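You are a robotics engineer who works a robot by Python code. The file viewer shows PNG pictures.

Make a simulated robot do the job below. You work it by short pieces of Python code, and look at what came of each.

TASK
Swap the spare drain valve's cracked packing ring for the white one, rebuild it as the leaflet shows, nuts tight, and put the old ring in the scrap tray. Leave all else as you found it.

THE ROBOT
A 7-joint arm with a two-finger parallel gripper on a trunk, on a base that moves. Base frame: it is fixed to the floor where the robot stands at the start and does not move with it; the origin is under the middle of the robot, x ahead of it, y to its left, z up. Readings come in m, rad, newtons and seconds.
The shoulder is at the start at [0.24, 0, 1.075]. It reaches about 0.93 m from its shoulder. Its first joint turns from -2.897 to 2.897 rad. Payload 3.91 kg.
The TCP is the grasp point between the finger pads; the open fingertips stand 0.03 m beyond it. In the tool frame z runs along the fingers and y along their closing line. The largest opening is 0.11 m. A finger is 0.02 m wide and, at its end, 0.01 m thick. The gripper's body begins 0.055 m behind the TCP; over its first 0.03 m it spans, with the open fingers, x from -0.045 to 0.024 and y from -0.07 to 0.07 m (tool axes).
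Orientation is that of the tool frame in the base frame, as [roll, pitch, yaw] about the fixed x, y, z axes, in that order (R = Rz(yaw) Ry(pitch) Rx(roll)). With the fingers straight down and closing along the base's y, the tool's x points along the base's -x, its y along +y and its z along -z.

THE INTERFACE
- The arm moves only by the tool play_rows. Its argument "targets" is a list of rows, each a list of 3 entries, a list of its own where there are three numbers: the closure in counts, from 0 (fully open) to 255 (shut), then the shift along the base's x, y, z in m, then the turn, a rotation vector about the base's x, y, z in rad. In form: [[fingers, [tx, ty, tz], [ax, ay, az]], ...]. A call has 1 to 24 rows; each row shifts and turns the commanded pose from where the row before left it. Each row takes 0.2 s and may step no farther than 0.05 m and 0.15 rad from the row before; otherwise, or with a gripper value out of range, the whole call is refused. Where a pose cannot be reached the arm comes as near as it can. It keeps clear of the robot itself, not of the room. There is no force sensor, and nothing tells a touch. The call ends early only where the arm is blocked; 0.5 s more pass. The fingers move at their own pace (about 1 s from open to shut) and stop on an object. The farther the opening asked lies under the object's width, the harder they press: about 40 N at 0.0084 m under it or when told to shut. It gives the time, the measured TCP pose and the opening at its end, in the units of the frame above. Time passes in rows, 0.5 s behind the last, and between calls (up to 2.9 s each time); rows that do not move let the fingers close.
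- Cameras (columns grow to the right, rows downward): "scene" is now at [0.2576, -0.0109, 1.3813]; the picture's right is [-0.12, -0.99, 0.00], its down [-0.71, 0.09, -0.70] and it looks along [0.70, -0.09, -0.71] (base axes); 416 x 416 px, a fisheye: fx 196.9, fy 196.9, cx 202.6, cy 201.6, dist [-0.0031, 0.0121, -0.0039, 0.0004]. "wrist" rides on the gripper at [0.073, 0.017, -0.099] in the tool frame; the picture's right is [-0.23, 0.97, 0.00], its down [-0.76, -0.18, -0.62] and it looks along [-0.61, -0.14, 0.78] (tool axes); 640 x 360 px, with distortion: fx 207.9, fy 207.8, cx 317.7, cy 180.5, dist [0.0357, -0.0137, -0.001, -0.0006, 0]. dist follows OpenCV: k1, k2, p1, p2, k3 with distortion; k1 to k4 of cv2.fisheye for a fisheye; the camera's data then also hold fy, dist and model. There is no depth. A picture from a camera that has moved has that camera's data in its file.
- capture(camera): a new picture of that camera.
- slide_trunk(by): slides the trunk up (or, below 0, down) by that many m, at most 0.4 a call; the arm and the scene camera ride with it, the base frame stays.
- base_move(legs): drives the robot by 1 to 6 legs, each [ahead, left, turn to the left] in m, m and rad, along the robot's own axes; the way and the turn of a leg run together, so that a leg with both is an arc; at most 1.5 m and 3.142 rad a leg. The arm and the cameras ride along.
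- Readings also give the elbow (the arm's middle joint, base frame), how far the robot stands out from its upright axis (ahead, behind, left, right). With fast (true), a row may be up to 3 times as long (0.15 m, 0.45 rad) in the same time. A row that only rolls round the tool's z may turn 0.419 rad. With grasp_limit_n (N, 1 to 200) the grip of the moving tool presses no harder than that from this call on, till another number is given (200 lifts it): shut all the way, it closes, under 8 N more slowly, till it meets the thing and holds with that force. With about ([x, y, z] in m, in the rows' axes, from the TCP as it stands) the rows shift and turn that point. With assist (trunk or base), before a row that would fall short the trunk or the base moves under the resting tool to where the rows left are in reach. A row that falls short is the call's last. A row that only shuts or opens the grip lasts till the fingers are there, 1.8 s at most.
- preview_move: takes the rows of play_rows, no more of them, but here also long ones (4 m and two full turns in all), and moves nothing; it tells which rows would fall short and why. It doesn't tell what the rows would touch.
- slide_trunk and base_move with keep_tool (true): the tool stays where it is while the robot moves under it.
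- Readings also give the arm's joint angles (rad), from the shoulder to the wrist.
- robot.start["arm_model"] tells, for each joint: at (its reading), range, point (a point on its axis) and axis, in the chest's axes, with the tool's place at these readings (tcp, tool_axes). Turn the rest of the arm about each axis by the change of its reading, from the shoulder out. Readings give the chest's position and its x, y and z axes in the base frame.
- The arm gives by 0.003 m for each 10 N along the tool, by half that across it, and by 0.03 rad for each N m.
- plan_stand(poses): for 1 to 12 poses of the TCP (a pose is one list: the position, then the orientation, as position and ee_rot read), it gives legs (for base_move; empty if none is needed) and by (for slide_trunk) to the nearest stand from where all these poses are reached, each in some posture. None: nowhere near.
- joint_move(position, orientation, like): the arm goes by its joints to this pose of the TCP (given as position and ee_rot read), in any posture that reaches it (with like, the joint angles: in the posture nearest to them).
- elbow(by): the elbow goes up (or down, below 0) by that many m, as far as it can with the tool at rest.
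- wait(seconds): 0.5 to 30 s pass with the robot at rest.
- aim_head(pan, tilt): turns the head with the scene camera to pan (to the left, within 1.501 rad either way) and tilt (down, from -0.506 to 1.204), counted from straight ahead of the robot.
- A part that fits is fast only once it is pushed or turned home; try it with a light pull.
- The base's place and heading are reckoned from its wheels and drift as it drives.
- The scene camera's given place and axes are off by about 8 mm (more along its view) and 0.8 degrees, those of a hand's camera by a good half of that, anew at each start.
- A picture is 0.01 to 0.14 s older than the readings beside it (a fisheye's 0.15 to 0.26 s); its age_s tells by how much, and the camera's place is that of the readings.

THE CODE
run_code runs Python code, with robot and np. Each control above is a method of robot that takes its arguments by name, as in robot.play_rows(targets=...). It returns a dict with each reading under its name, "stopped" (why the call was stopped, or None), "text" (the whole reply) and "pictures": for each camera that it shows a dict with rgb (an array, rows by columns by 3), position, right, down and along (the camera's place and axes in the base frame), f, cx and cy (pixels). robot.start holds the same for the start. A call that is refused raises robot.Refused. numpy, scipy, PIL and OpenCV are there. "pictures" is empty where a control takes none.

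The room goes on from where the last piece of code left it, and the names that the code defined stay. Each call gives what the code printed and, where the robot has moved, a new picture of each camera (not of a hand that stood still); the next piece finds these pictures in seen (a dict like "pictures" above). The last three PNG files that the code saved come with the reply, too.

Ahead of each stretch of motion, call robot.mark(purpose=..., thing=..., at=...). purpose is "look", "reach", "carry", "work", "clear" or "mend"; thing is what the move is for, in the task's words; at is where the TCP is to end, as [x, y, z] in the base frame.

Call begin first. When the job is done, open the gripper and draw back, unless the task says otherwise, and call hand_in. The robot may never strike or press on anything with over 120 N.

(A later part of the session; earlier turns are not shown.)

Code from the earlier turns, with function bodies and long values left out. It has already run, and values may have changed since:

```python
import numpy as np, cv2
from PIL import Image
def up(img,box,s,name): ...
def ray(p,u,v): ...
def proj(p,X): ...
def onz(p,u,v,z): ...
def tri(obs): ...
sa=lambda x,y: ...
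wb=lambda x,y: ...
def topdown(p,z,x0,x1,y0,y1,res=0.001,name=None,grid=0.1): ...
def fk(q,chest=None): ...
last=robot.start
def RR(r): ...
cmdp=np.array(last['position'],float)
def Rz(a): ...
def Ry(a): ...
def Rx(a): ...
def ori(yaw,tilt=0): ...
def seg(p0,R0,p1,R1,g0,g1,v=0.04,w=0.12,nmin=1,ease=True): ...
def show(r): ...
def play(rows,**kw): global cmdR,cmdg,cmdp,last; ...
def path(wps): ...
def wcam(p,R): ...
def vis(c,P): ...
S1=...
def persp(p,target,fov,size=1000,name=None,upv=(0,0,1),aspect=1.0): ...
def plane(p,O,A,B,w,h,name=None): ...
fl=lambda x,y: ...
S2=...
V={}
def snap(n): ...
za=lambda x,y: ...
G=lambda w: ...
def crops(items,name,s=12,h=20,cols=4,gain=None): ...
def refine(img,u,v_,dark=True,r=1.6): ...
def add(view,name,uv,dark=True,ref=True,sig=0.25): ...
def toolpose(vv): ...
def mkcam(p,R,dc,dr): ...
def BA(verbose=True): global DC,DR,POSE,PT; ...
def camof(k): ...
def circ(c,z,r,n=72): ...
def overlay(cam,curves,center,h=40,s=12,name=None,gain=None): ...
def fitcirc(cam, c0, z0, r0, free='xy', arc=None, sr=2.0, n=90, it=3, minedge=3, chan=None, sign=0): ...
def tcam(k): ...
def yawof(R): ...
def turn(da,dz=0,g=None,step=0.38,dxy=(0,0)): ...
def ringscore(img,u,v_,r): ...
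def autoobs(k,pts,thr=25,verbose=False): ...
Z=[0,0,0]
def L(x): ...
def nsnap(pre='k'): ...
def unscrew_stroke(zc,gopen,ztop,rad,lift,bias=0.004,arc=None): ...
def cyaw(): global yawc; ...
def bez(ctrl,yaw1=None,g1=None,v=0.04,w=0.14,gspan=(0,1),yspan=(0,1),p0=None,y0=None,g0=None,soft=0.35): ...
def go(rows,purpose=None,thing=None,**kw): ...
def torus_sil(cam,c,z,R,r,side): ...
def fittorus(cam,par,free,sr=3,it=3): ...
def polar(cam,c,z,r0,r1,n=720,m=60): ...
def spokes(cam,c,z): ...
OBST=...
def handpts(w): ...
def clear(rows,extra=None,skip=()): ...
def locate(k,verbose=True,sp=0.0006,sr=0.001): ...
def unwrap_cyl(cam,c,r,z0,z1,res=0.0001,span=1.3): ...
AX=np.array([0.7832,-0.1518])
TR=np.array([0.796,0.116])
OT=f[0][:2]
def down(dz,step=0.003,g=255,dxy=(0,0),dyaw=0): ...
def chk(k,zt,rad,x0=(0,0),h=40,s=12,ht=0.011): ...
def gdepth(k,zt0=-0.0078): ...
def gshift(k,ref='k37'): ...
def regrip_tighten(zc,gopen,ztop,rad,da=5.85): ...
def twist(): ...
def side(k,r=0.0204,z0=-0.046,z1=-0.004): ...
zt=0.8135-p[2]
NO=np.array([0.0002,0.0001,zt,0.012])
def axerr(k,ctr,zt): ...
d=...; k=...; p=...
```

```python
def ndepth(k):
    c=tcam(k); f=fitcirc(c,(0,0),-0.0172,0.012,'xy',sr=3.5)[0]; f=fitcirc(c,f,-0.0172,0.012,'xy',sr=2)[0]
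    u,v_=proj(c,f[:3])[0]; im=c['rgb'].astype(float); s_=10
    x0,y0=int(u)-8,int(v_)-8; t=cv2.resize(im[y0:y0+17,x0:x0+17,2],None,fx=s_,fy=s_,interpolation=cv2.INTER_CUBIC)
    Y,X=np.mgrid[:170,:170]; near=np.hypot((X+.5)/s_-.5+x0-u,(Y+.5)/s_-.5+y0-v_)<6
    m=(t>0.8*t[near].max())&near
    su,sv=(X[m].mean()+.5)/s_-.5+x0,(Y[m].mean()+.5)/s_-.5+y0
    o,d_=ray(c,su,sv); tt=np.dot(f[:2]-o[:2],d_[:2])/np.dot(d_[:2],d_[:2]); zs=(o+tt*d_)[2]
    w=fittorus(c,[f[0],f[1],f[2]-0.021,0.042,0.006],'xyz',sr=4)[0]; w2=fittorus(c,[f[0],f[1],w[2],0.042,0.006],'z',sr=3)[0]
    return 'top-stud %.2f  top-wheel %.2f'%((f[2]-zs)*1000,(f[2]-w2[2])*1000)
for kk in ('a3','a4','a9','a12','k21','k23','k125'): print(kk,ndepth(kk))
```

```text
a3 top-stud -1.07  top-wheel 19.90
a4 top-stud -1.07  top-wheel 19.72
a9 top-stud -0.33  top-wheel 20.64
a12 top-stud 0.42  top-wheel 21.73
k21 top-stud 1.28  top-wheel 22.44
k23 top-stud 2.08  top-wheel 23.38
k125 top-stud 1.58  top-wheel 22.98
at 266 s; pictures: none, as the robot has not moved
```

```python
zc=1.0528
for i in range(3):
    pre=regrip_tighten(zc,0.034,-0.018,0.012); d=AX-(cmdp+np.sum([r[1] for r in pre],0))[:2]
    k=go(pre+turn(-5.85,-0.0012,g=255,step=0.41,dxy=d)); print(ndepth(k),'twist',twist()); zc-=0.00093
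    if last['stopped']: break
lag=chk(k,-0.018,0.012,(0,0),ht=0.013,h=40,s=12)
```

```text
t 270.0 pos [0.7818, -0.152, 1.051] rot [3.14, -0.001, 1.932] w 0.0342 stop None 
  q [-0.485, 1.977, 1.564, 1.426, 1.169, 1.634, -2.889] elbow [0.5491, 0.1235, 1.2185] chest [0.14, -0.0003, 1.0759]
  err mm [-1.4 -0.2 -1.8] rot err [ 0.0015 -0.0011  0.0036]
k126 [ 0.7823 -0.1518  1.0507] (array([ 0.0006,  0.0005, -0.018 ,  0.012 ]), 0.1867438246121786, 88)
t 274.4 pos [0.7821, -0.1516, 1.0505] rot [-3.138, -0.002, 2.358] w 0.0239 stop None 
  q [-0.459, 1.789, 1.347, 1.417, 1.381, 1.824, 2.916] elbow [0.5668, 0.1239, 1.1635] chest [0.1391, -0.0007, 1.0742]
  err mm [-1.1  0.2 -1.1] rot err [-0.0011  0.004  -0.0036]
k127 tcp [ 0.7822 -0.1516  1.0502] minus cmd [-0.9863  0.2389 -1.4156] yaw -0.78
top-stud 0.61  top-wheel 22.16 twist -0.0036
t 278.7 pos [0.7826, -0.1499, 1.0505] rot [3.141, 0.002, 1.931] w 0.0338 stop None 
  q [-0.485, 2.011, 1.602, 1.426, 1.133, 1.602, -2.873] elbow [0.5468, 0.1216, 1.2271] chest [0.14, -0.0003, 1.0757]
  err mm [-0.6   1.9  -1.37] rot err [-0.0017 -0.0013  0.0026]
k128 [ 0.7828 -0.1508  1.0502] (array([ 0.0013, -0.0004, -0.018 ,  0.012 ]), 0.19911731412618078, 85)
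t 283.0 pos [0.7836, -0.1511, 1.0492] rot [3.141, 0.001, 2.362] w 0.0238 stop None 
  q [-0.463, 1.787, 1.353, 1.428, 1.384, 1.812, 2.909] elbow [0.5669, 0.1249, 1.1624] chest [0.1409, -0.0005, 1.0778]
  err mm [ 0.4   0.7  -1.47] rot err [-0.0003 -0.0011  0.0004]
k129 tcp [ 0.7839 -0.152   1.0494] minus cmd [ 0.7094 -0.1557 -1.2671] yaw -0.78
top-stud -0.09  top-wheel 21.21 twist 0.0004
t 287.3 pos [0.7809, -0.1538, 1.0495] rot [3.141, 0.0, 1.929] w 0.0336 stop None 
  q [-0.483, 1.991, 1.58, 1.428, 1.154, 1.621, -2.883] elbow [0.55, 0.1207, 1.2207] chest [0.141, -0.0007, 1.0773]
  err mm [-2.3  -2.   -1.44] rot err [ 0.0002 -0.0006  0.0006]
k130 [ 0.7807 -0.1532  1.0491] (array([-0.    ,  0.0014, -0.018 ,  0.012 ]), 0.10135086319457659, 85)
t 291.6 pos [0.7829, -0.1521, 1.0493] rot [3.141, -0.003, 2.359] w 0.0237 stop None 
  q [-0.457, 1.784, 1.347, 1.421, 1.388, 1.822, 2.915] elbow [0.5682, 0.126, 1.159] chest [0.1387, -0.0007, 1.0749]
  err mm [-0.3  -0.3  -0.44] rot err [ 0.0025  0.0017 -0.0026]
k131 tcp [ 0.7834 -0.1516  1.0494] minus cmd [ 0.2437  0.1626 -0.3311] yaw -0.78
top-stud -0.74  top-wheel 20.33 twist -0.0026
k131 ['s1', 's2', 's3', 'c1', 'c2'] pose [ 0.7831 -0.1519  1.0492] shift mm [-0.3465 -0.2448 -0.2161] rms px 0.1
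lag mm -0.5 axis in hand [ 0.0001  0.0001 -0.018 ]
at 292 s; pictures: scene, wrist, a.png
```

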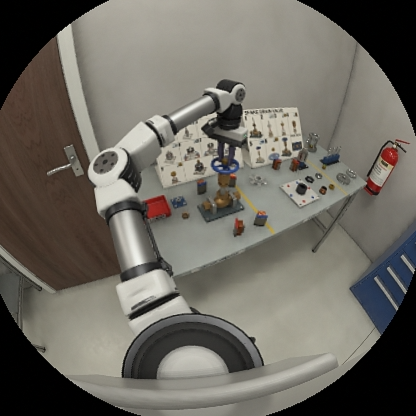

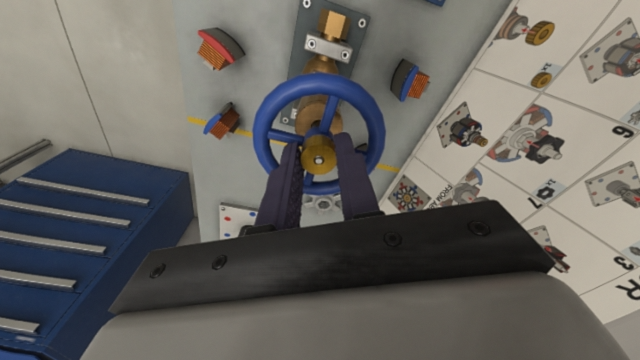

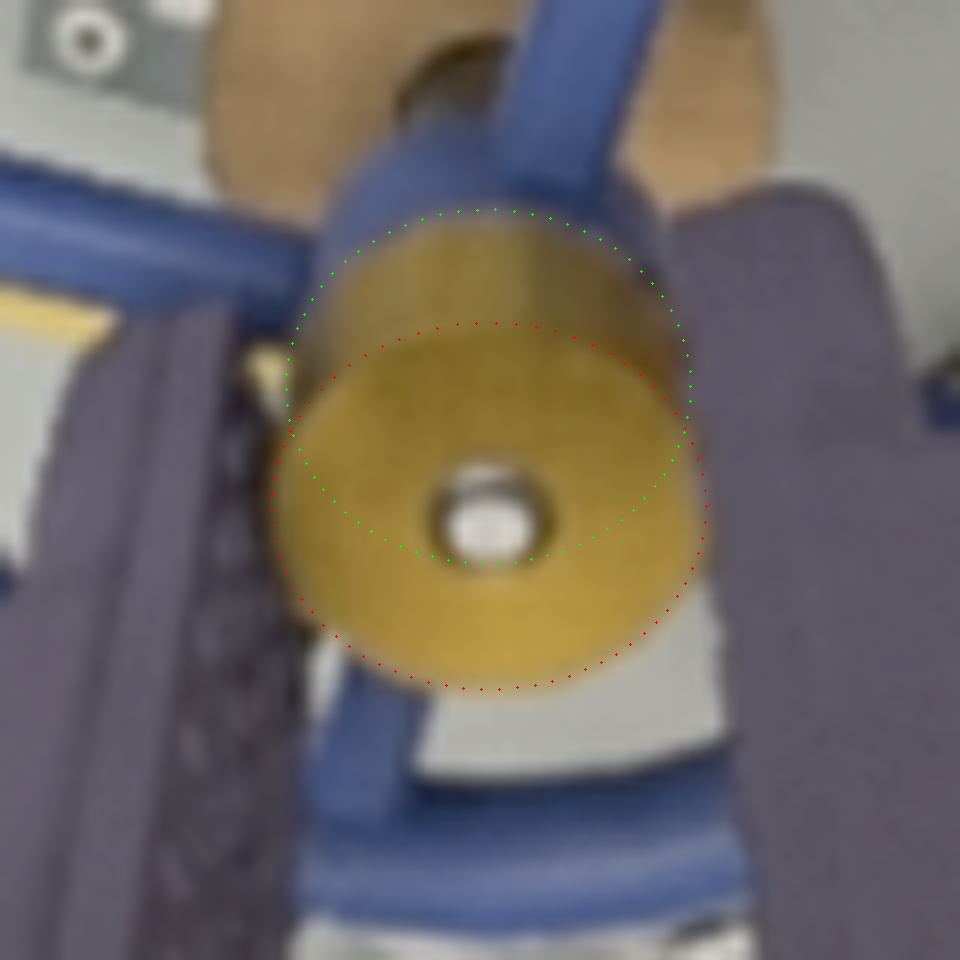

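```python
def nside(k):
    c=tcam(k); f=fitcirc(c,(0,0),-0.018,0.012,'xy',sr=3)[0]; r=0.012
    a=np.pi+np.arange(-1.3,1.3,0.002); zs=np.arange(-0.016,-0.034,-0.00015)
    A_,Z_=np.meshgrid(a,zs); P=np.c_[f[0]+r*np.cos(A_.ravel()),f[1]+r*np.sin(A_.ravel()),Z_.ravel()]
    uv=proj(c,P).astype(np.float32).reshape(A_.shape+(2,)); im=cv2.remap(c['rgb'],uv[...,0],uv[...,1],cv2.INTER_CUBIC).astype(float)
    m=im[30:90,300:1000].mean(); im=np.clip((im-m)*2.5+128,0,255).astype(np.uint8).copy(); cv2.putText(im,k,(5,20),0,0.6,(255,255,255),1); return im
pre=regrip_tighten(1.0498,0.034,-0.018,0.012); d=AX-(cmdp+np.sum([r[1] for r in pre],0))[:2]
k=go(pre+turn(-2.6,-0.0006,g=255,step=0.38,dxy=d)); print('twist',twist(),fitcirc(tcam(k),(0,0),-0.018,0.012,'xy',sr=3)[0]); TN=[k]; w0=last['grip_width']
for i in range(3):
    k=go(turn(-0.65,0,g=255,step=0.22)); TN.append(k); print('twist',twist(),fitcirc(tcam(k),(0,0),-0.018,0.012,'xy',sr=3)[0])
    if abs(last['grip_width']-w0)>0.00025 or last['stopped']: break
Image.fromarray(np.vstack([nside(kk) for kk in TN])).save('a.png')
```

```text
t 295.9 pos [0.7826, -0.1512, 1.0471] rot [3.141, 0.002, 1.933] w 0.0336 stop None 
  q [-0.483, 2.025, 1.623, 1.426, 1.117, 1.587, -2.868] elbow [0.5459, 0.1202, 1.2344] chest [0.139, -0.0009, 1.0749]
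  err mm [-0.6  0.6 -2.7] rot err [-0.0017 -0.0013  0.0046]
k132 [ 0.7831 -0.1518  1.0475] (array([ 0.0008, -0.0002, -0.018 ,  0.012 ]), 0.1974509232830372, 85)
t 298.8 pos [0.7829, -0.1517, 1.047] rot [-3.139, 0.002, -0.661] w 0.0238 stop None 
  q [-0.468, 1.836, 1.408, 1.422, 1.328, 1.768, -0.339] elbow [0.5631, 0.1266, 1.1751] chest [0.1391, -0.0009, 1.0746]
  err mm [-0.3  0.1 -2.2] rot err [ 0.0033 -0.      0.0106]
k133 tcp [ 0.7834 -0.1517  1.0473] minus cmd [ 0.1686  0.1199 -1.9109] yaw 2.47
twist 0.0106 [ 0.0008 -0.0002 -0.018   0.012 ]
t 299.9 pos [0.7845, -0.1524, 1.047] rot [-3.138, 0.0, -1.319] w 0.0238 stop None 
  q [-0.469, 1.836, 1.41, 1.426, 1.328, 1.761, 0.318] elbow [0.5631, 0.1266, 1.1751] chest [0.1389, -0.0009, 1.0748]
  err mm [ 1.3 -0.6 -2.2] rot err [ 0.0009 -0.0035  0.0026]
k134 tcp [ 0.7836 -0.1524  1.047 ] minus cmd [ 0.4414 -0.5995 -2.238 ] yaw 1.82
twist 0.0026 [ 0.0018 -0.0002 -0.018   0.012 ]
t 301.2 pos [0.7824, -0.1522, 1.0468] rot [-3.142, 0.004, -1.967] w 0.0239 stop None 
  q [-0.464, 1.806, 1.377, 1.428, 1.363, 1.792, 0.958] elbow [0.568, 0.1235, 1.1662] chest [0.1391, -0.0009, 1.0747]
  err mm [-0.8 -0.4 -2.4] rot err [ 0.0038 -0.0012  0.0046]
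k135 tcp [ 0.7832 -0.1516  1.0466] minus cmd [ 0.0451  0.2364 -2.5992] yaw 1.17
twist 0.0046 [ 0.0016 -0.0004 -0.018   0.012 ]
t 302.4 pos [0.7825, -0.152, 1.0468] rot [3.139, 0.002, -2.613] w 0.024 stop None 
  q [-0.466, 1.819, 1.393, 1.426, 1.349, 1.78, 1.607] elbow [0.5667, 0.1262, 1.1725] chest [0.139, -0.0007, 1.0752]
  err mm [-0.7 -0.2 -2.4] rot err [ 0.0032 -0.0004  0.0086]
k136 tcp [ 0.7831 -0.1521  1.0465] minus cmd [-0.0727 -0.3132 -2.709 ] yaw 0.52
twist 0.0086 [ 0.0014 -0.0003 -0.018   0.012 ]
at 302 s; pictures: scene, wrist, a.png
```

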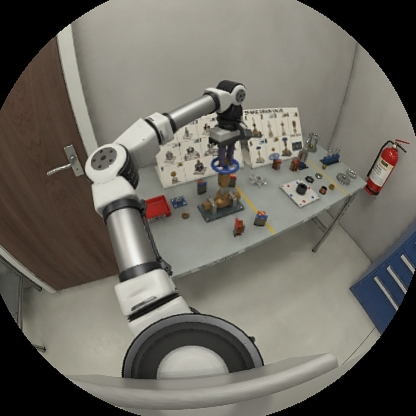

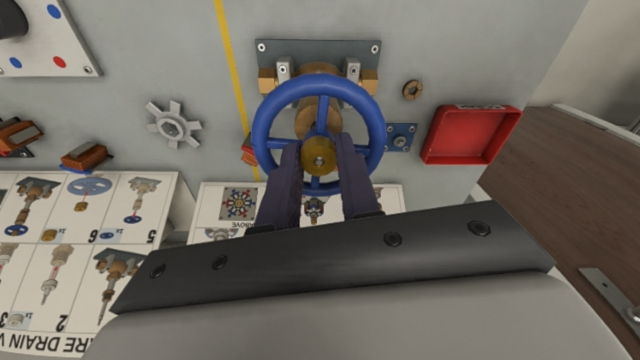

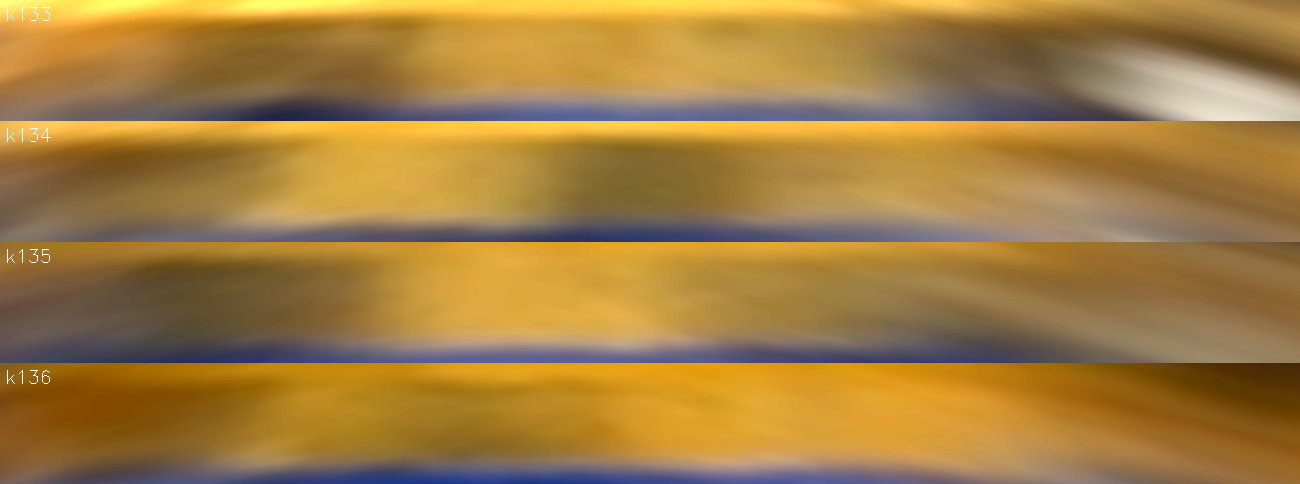

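```python
for kk in ['a4','a5','k131']+TN:
    c=tcam(kk); f=fitcirc(c,(0,0),-0.0172,0.012,'xy',sr=3.5)[0]
    w=fittorus(c,[0,0,-0.037,0.042,0.006],'xyz',sr=4)[0]
    p,R=locate(kk,verbose=False) if kk[0]=='k' else POSE[kk]
    print(kk,ndepth(kk),'wheel in hand',w[:3],'tcp z',round(p[2],4),[s_[1] for s_ in spokes(camof(kk),AX,1.0112)])
Image.fromarray(np.hstack([overlay(tcam(kk),[],[0,0,-0.022],h=28,s=11,gain=0.7) for kk in ('a4','a5',TN[-1])])).save('a.png')
```

```text
a4 top-stud -1.07  top-wheel 19.72 wheel in hand [-0.0011  0.0001 -0.0363] tcp z 1.0468 [np.float64(16.4), np.float64(14.9)]
a5 top-stud -0.50  top-wheel 19.93 wheel in hand [-0.0008  0.     -0.0365] tcp z 1.0472 [np.float64(20.6), np.float64(20.8)]
k131 top-stud -0.74  top-wheel 20.33 wheel in hand [ 0.0001  0.0003 -0.0379] tcp z 1.0492 [np.float64(16.1), np.float64(16.9)]
k133 top-stud -1.24  top-wheel 19.66 wheel in hand [ 0.0002  0.0001 -0.0366] tcp z 1.0478 [np.float64(13.3), np.float64(11.5)]
k134 top-stud -1.16  top-wheel 19.80 wheel in hand [ 0.0008  0.0001 -0.0363] tcp z 1.0469 [np.float64(12.6), np.float64(12.6)]
k135 top-stud -1.33  top-wheel 19.47 wheel in hand [ 0.0002  0.0001 -0.0357] tcp z 1.0467 [np.float64(11.4), np.float64(13.1)]
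k136 top-stud 4.23  top-wheel 19.40 wheel in hand [-0.0001  0.0001 -0.0356] tcp z 1.0466 [np.float64(11.7), np.float64(10.7)]
at 302 s; pictures: a.png
```

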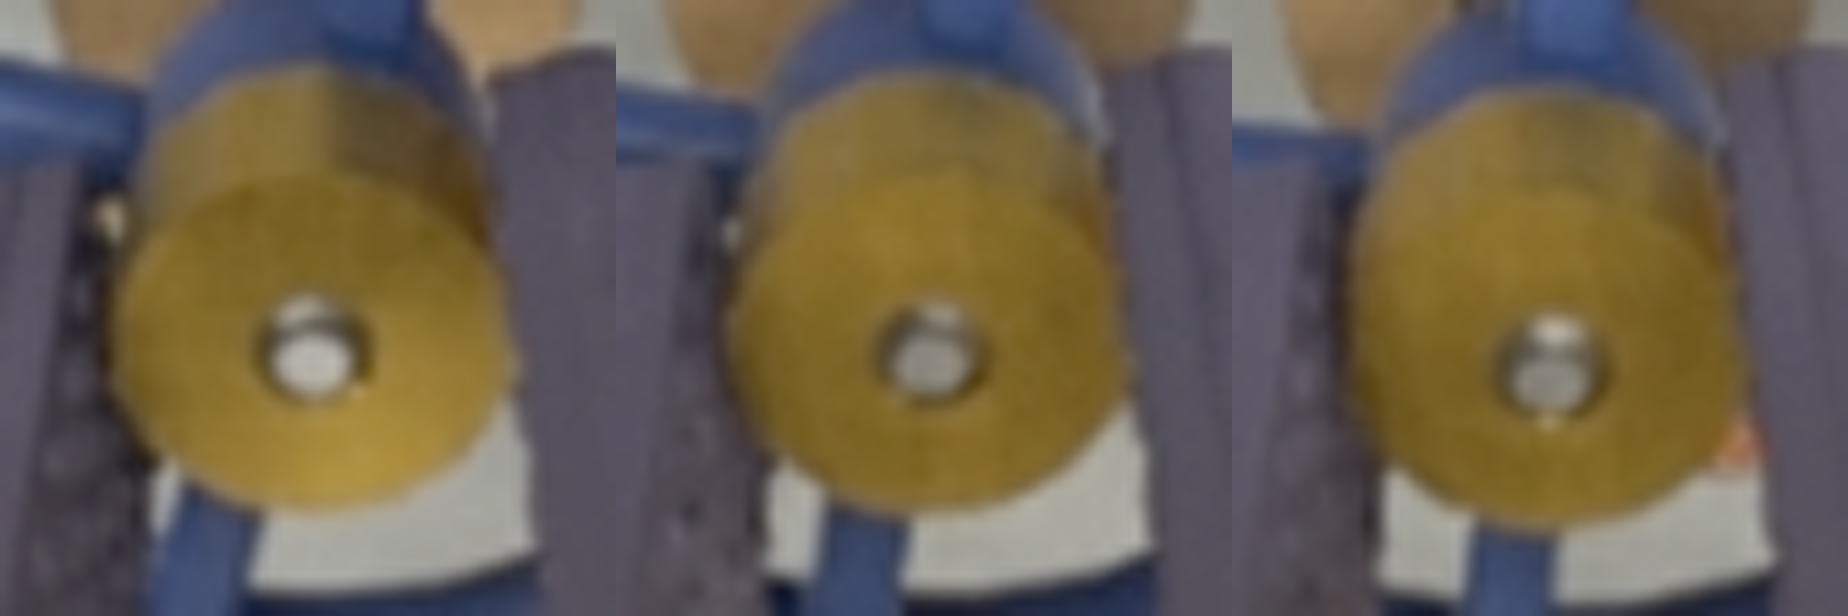

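```python
k=go([[G(0.032),Z,Z],[G(0.032),[0,0,0.002],Z],[G(0.032),[0,0,0.001],Z],[255,Z,Z]],'work','wheel nut'); TN2=[k]
print(ndepth(k),fittorus(tcam(k),[0,0,-0.038,0.042,0.006],'xyz',sr=4)[0])
for i in range(2):
    k=go(turn(-0.65,0,g=255,step=0.22)); TN2.append(k); print('twist',twist(),ndepth(k),fittorus(tcam(k),[0,0,-0.038,0.042,0.006],'xyz',sr=4)[0])
Image.fromarray(np.vstack([nside(kk) for kk in TN2+['k131','a4']])).save('a.png')
Image.fromarray(np.hstack([overlay(tcam(kk),[],[0,0,-0.022],h=28,s=11,gain=0.7) for kk in ('a4','k131',TN2[-1])])).save('b.png')
```

```text
t 304.2 pos [0.7827, -0.1516, 1.0502] rot [3.137, 0.002, -2.624] w 0.0237 stop None 
  q [-0.463, 1.822, 1.389, 1.417, 1.346, 1.789, 1.62] elbow [0.5654, 0.1244, 1.1716] chest [0.139, -0.0007, 1.0752]
  err mm [-0.5  0.2 -2. ] rot err [ 0.005   0.0005 -0.0024]
k137 tcp [ 0.7838 -0.1516  1.0502] minus cmd [ 0.6264  0.25   -1.964 ] yaw 0.52
top-stud 4.53  top-wheel 20.74 [-0.0004  0.     -0.0394  0.042   0.006 ]
t 305.4 pos [0.7853, -0.1529, 1.0499] rot [-3.142, -0.002, 3.022] w 0.0239 stop None 
  q [-0.466, 1.833, 1.398, 1.417, 1.333, 1.777, 2.262] elbow [0.5656, 0.1245, 1.1729] chest [0.1405, 0.0009, 1.0752]
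  err mm [ 2.1 -1.1 -2.3] rot err [0.0007 0.0019 0.0104]
k138 tcp [ 0.7853 -0.1519  1.0493] minus cmd [ 2.0808 -0.0503 -2.8564] yaw -0.13
twist 0.0104 top-stud 0.45  top-wheel 20.45 [-0.0012  0.0001 -0.0387  0.042   0.006 ]
t 306.5 pos [0.7826, -0.1511, 1.0499] rot [-3.141, 0.0, 2.364] w 0.0239 stop None 
  q [-0.463, 1.799, 1.36, 1.419, 1.368, 1.808, 2.911] elbow [0.5675, 0.1252, 1.1606] chest [0.1403, 0.0006, 1.0752]
  err mm [-0.6  0.7 -2.3] rot err [-0.0004  0.0004  0.0024]
k139 tcp [ 0.7826 -0.1516  1.0502] minus cmd [-0.644   0.1823 -2.0471] yaw -0.78
twist 0.0024 top-stud -1.40  top-wheel 20.44 [-0.0001  0.0001 -0.039   0.042   0.006 ]
at 306 s; pictures: scene, wrist, a.png, b.png
```

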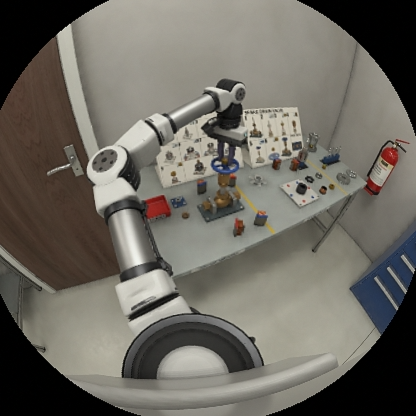

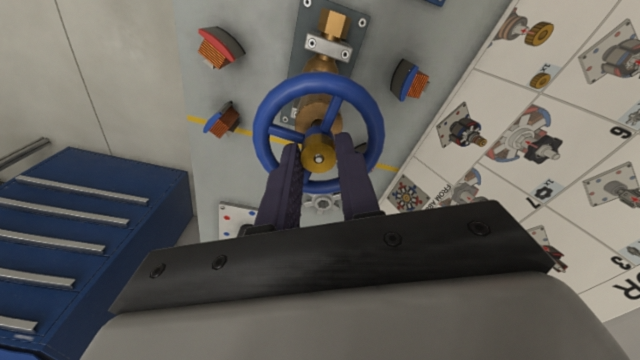

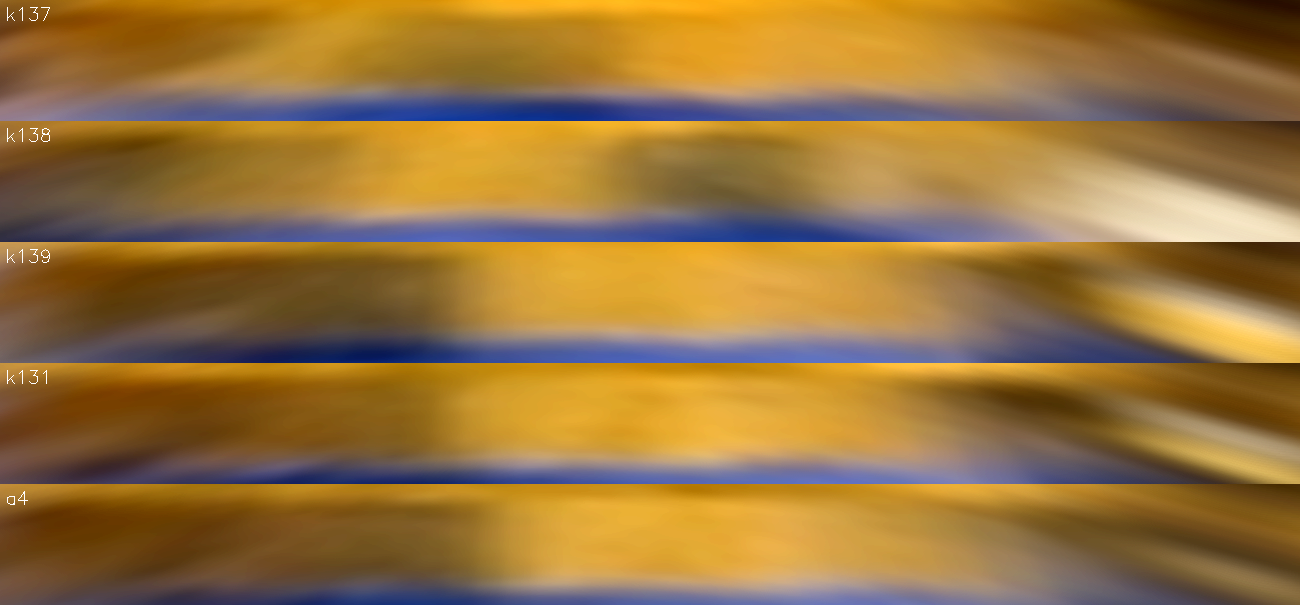

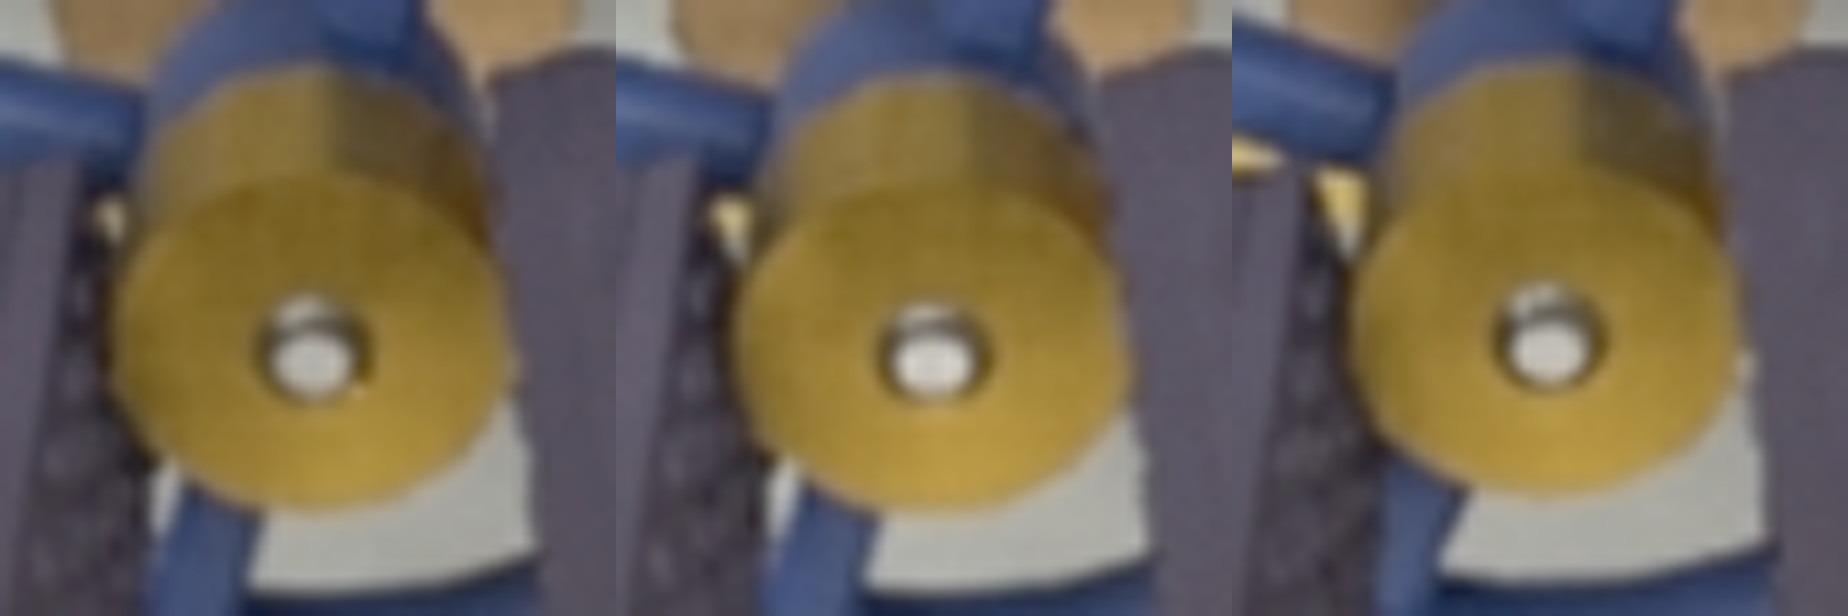

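```python
k=go([[G(0.04),Z,Z]],'clear','wheel nut'); KNE=k
OBST['wnut']=(AX,0.012,1.017,1.033)
rows=bez([(*AX,1.11),(0.76,-0.05,1.13),(0.755,0.01,1.06),(*OT,0.95),(*OT,0.85)],yaw1=0.3,yspan=(0.1,0.7),soft=0.25)
cl=clear(rows)
if min(cl.values())>0.002:
    k=go(rows,'reach','cracked packing ring'); p,R=toolpose(V[k])
    f=fitcirc(tcam(k),(0,0),0.811-p[2],0.0135,'xyr',sr=5); print(f); f=f[0]
    overlay(tcam(k),[circ(f,f[2],f[3]),circ(f,f[2]-0.011,f[3])],f[:3],h=40,s=12,gain=0.7,name='a.png');
```

```text
t 307.2 pos [0.7827, -0.1507, 1.05] rot [-3.141, 0.0, 2.364] w 0.0398 stop None 
  q [-0.463, 1.799, 1.36, 1.419, 1.368, 1.808, 2.913] elbow [0.5675, 0.1252, 1.1606] chest [0.1403, 0.0008, 1.0752]
  err mm [-0.5  1.1 -2.2] rot err [-0.0004  0.0004  0.0024]
k140 tcp [ 0.7827 -0.1512  1.0502] minus cmd [-0.544   0.5762 -1.9931] yaw -0.78
15 rows; clearance {'stem': 0.0128, 'gland': 0.0445, 'body': 0.0286, 'pole1': 0.1182, 'pole2': 0.0648, 'tray': 0.0462, 'stand': 0.0617, 'tc0': 0.0233, 'tc1': 0.0403, 'tc2': 0.0607, 'tc3': 0.0834, 'tc4': 0.1007, 'tc5': 0.0455, 'tc6': 0.069, 'tc7': 0.094, 'tc8': 0.1141, 'pipe': 0.0159, 'oldT': 0.0111, 'wheel': 0.008, 'wnut': 0.0072}
t 310.6 pos [0.7584, -0.0073, 0.8457] rot [3.141, 0.001, -2.836] w 0.0398 stop None 
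  q [-0.852, 1.581, 1.646, 1.737, 1.574, 1.496, 1.955] elbow [0.5036, 0.2478, 1.0807] chest [0.1391, -0.001, 1.0771]
  err mm [ 0.4796  1.4583 -4.3   ] rot err [ 0.0009 -0.0008  0.0056]
k141 tcp [ 0.7582 -0.0069  0.846 ] minus cmd [ 0.2416  1.869  -3.9896] yaw 0.3
(array([-0.0025, -0.0001, -0.035 ,  0.0137]), 0.2747824177369963, 88)
at 311 s; pictures: scene, wrist, a.png
```

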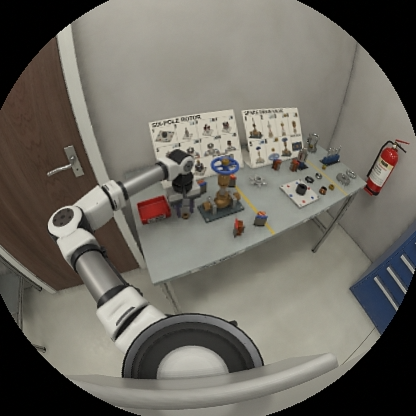

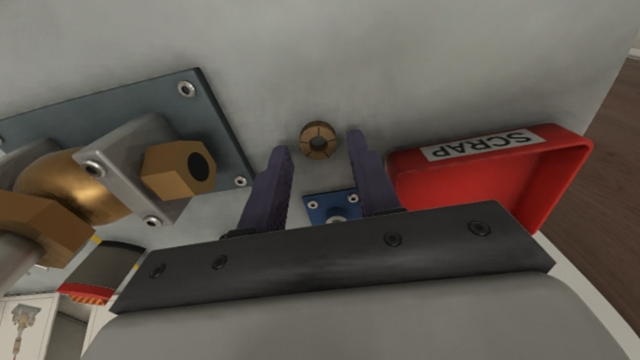

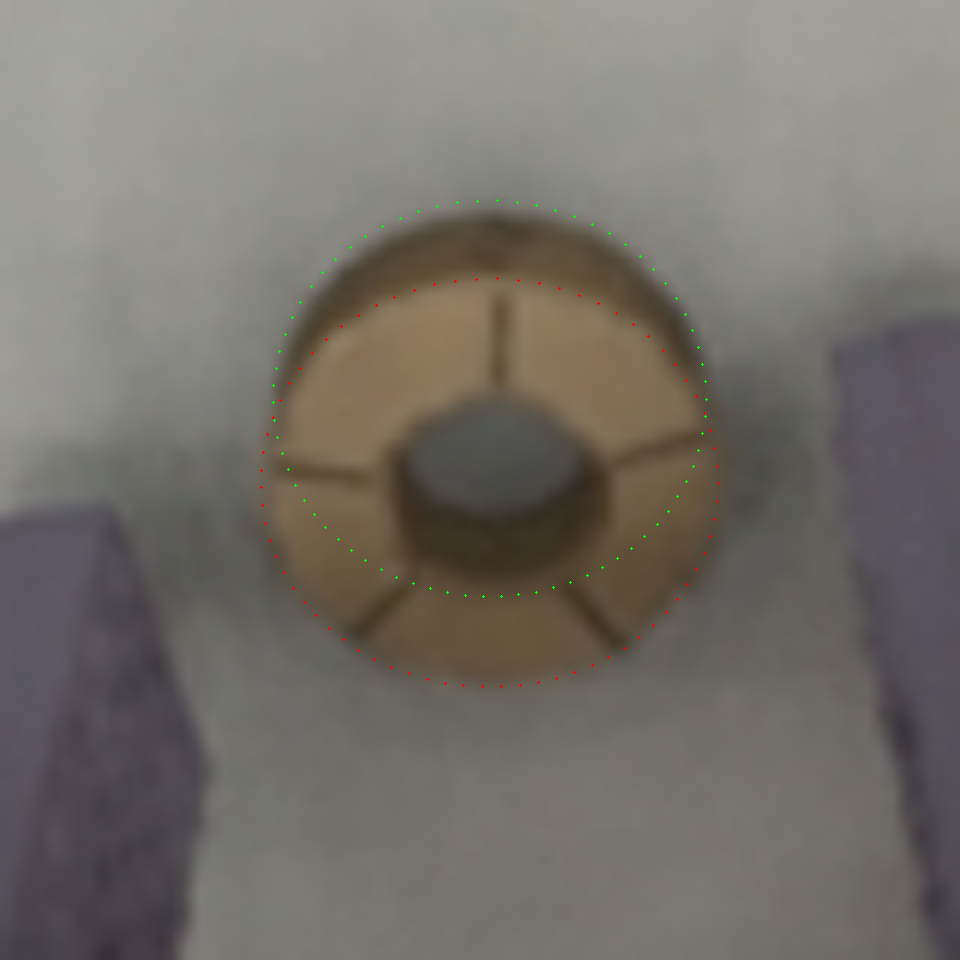

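```python
k=go(bez([cmdp*[1,1,0]+[-0.0016,-0.0005,0.8355]],v=0.009)+[[255,Z,Z]],'reach','cracked packing ring',grasp_limit_n=20); p,R=toolpose(V[k])
f=fitcirc(tcam(k),(0,0),0.811-p[2],0.0135,'xy',sr=4); print(f); hb=p[2]-0.8002
if 0.024<last['grip_width']<0.029:
    rows=bez([(*cmdp[:2],0.92),(*TR,0.925),(*TR,0.803+hb+0.008)],v=0.03,soft=0.25)+down(0.007,step=0.0035)
    cl=clear(rows,extra=circ((0,0),hb,0.0135,12),skip=('oldT','tray'))
    if min(cl.values())>0.008:
        k=go(rows,'carry','cracked packing ring')
```

```text
t 312.6 pos [0.7574, -0.0093, 0.8329] rot [3.141, 0.001, -2.836] w 0.0266 stop None 
  q [-0.852, 1.564, 1.667, 1.738, 1.595, 1.477, 1.95] elbow [0.5039, 0.2497, 1.0706] chest [0.1391, -0.001, 1.0771]
  err mm [ 1.0796 -0.0417 -2.6   ] rot err [ 0.0009 -0.0008  0.0056]
k142 tcp [ 0.758  -0.0092  0.8325] minus cmd [ 1.6886  0.0761 -3.006 ] yaw 0.3
(array([-0.0005,  0.    , -0.0215,  0.0135]), 0.37594270830054766, 83)
11 rows; clearance {'stem': 0.0687, 'gland': 0.0542, 'body': 0.025, 'pole1': 0.1134, 'pole2': 0.0588, 'stand': 0.0524, 'tc0': 0.0222, 'tc1': 0.0183, 'tc2': 0.016, 'tc3': 0.0196, 'tc4': 0.0354, 'tc5': 0.0264, 'tc6': 0.0241, 'tc7': 0.0284, 'tc8': 0.0344, 'pipe': 0.0188, 'wheel': 0.0568, 'wnut': 0.0922}
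t 315.1 pos [0.7971, 0.1169, 0.8365] rot [-3.141, 0.001, -2.836] w 0.0266 stop None 
  q [-0.965, 1.567, 1.66, 1.524, 1.571, 1.478, 2.279] elbow [0.4757, 0.2717, 1.074] chest [0.1386, -0.0012, 1.0773]
  err mm [1.1   0.9   0.206] rot err [-0.0003 -0.0011  0.0056]
k143 tcp [0.7976 0.1165 0.8365] minus cmd [1.6098 0.4639 0.236 ] yaw 0.3
at 315 s; pictures: scene, wrist
```

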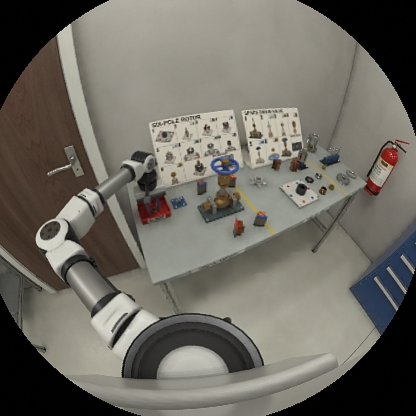

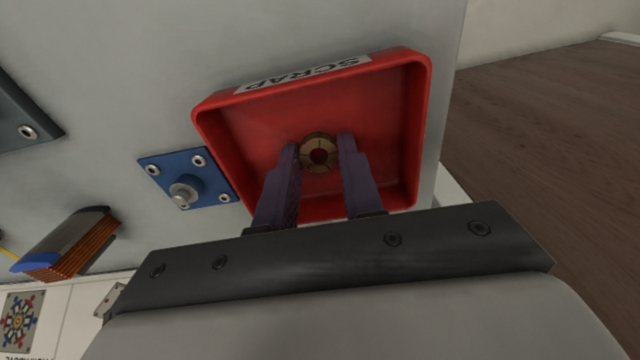

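```python
END=np.array([0.66,-0.02,1.06])
rows=[[G(0.044),Z,Z]]+bez([(*TR,0.98),(0.74,0.08,1.05),END],yaw1=0.15,g0=G(0.044),g1=0,gspan=(0.25,0.9),yspan=(0.3,1))
cl=clear(rows,skip=('oldT','tray'))
if min(cl.values())>0.006:
    k=go(rows,'clear','cracked packing ring'); KE=k
    c=camof(k); persp(c,(0.79,-0.02,0.88),0.95,900,'a.png',aspect=1.5)
    s=V[k]['s']; Image.fromarray(np.vstack([persp(x,(0.85,-0.3,0.85),0.6,550,None,aspect=2.6)[0] for x in(S1,S2,s)])).save('b.png')
```

```text
11 rows; clearance {'stem': 0.1117, 'gland': 0.1125, 'body': 0.1441, 'pole1': 0.1852, 'pole2': 0.1219, 'stand': 0.0523, 'tc0': 0.0308, 'tc1': 0.0119, 'tc2': 0.0083, 'tc3': 0.0131, 'tc4': 0.0316, 'tc5': 0.029, 'tc6': 0.0333, 'tc7': 0.0288, 'tc8': 0.0306, 'pipe': 0.1147, 'wheel': 0.0756, 'wnut': 0.106}
t 318.2 pos [0.6625, -0.0195, 1.0579] rot [-3.139, 0.002, -2.991] w 0.1075 stop None 
  q [-0.995, 1.859, 1.269, 1.958, 1.185, 1.726, 1.953] elbow [0.4538, 0.2679, 1.1928] chest [0.1402, 0.0016, 1.0811]
  err mm [ 2.5  0.5 -2.1] rot err [-0.0023 -0.0024  0.0006]
k144 tcp [ 0.6627 -0.0195  1.0582] minus cmd [ 2.7072  0.5284 -1.821 ] yaw 0.15
at 318 s; pictures: scene, wrist, a.png, b.png
```

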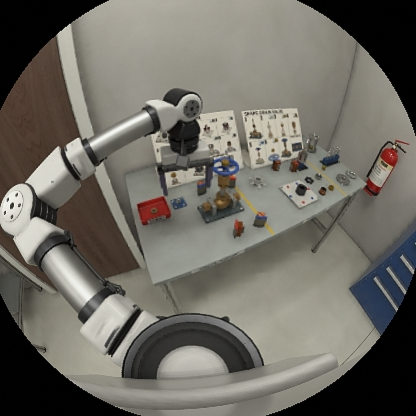

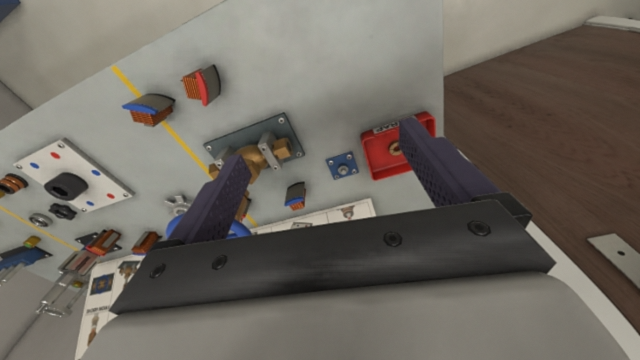

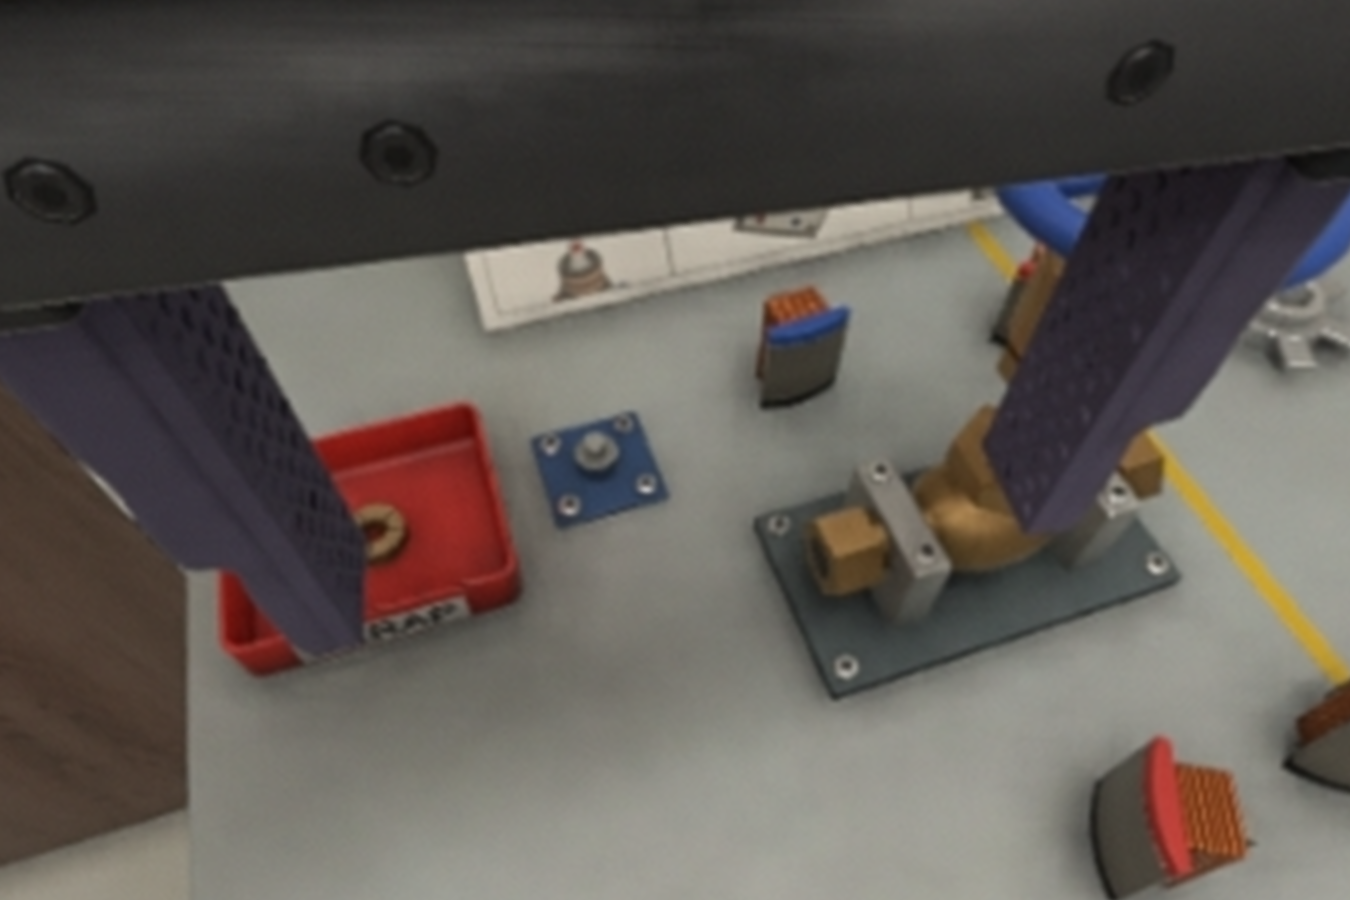

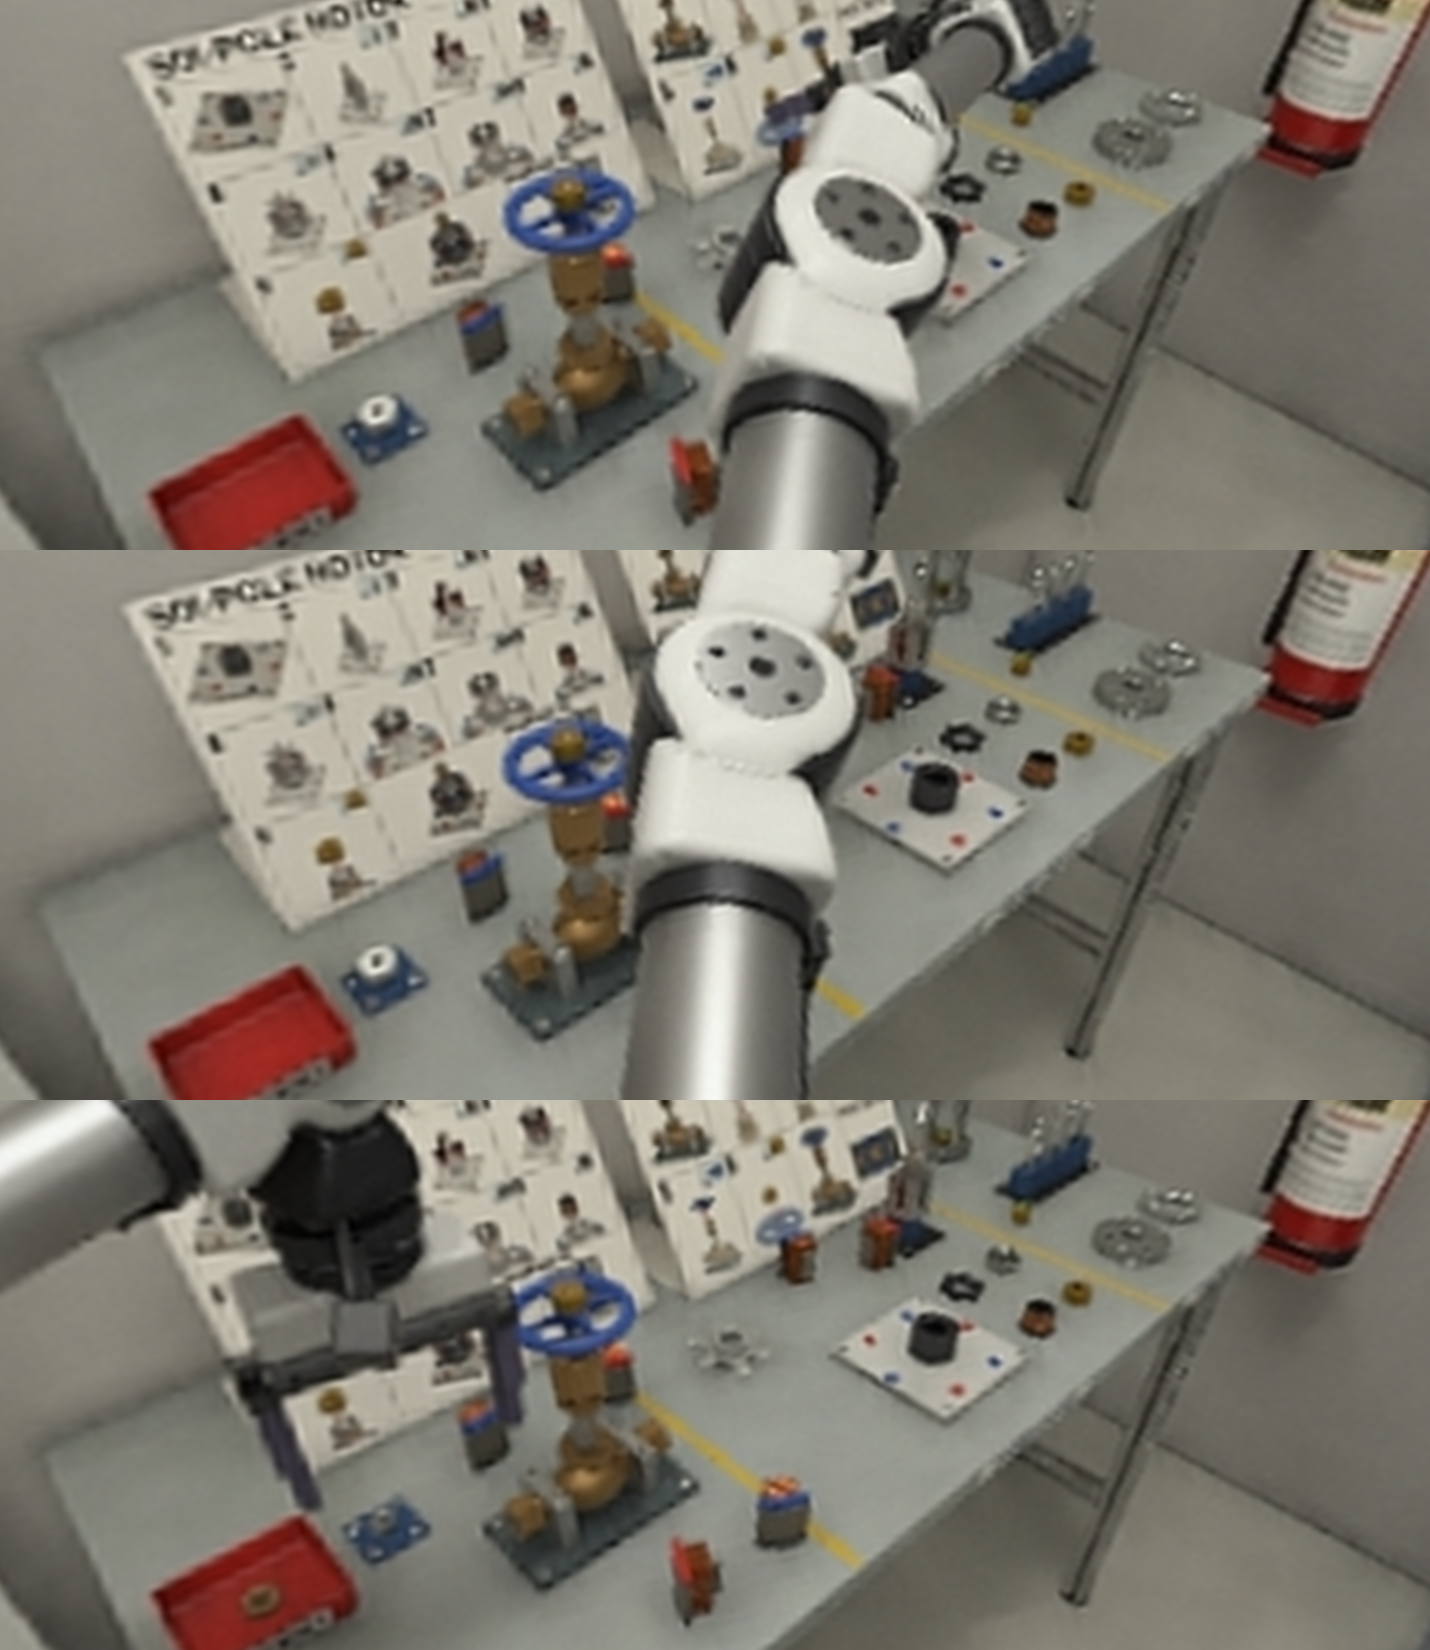

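Request:
hand_in()

```text
Handed in.
```

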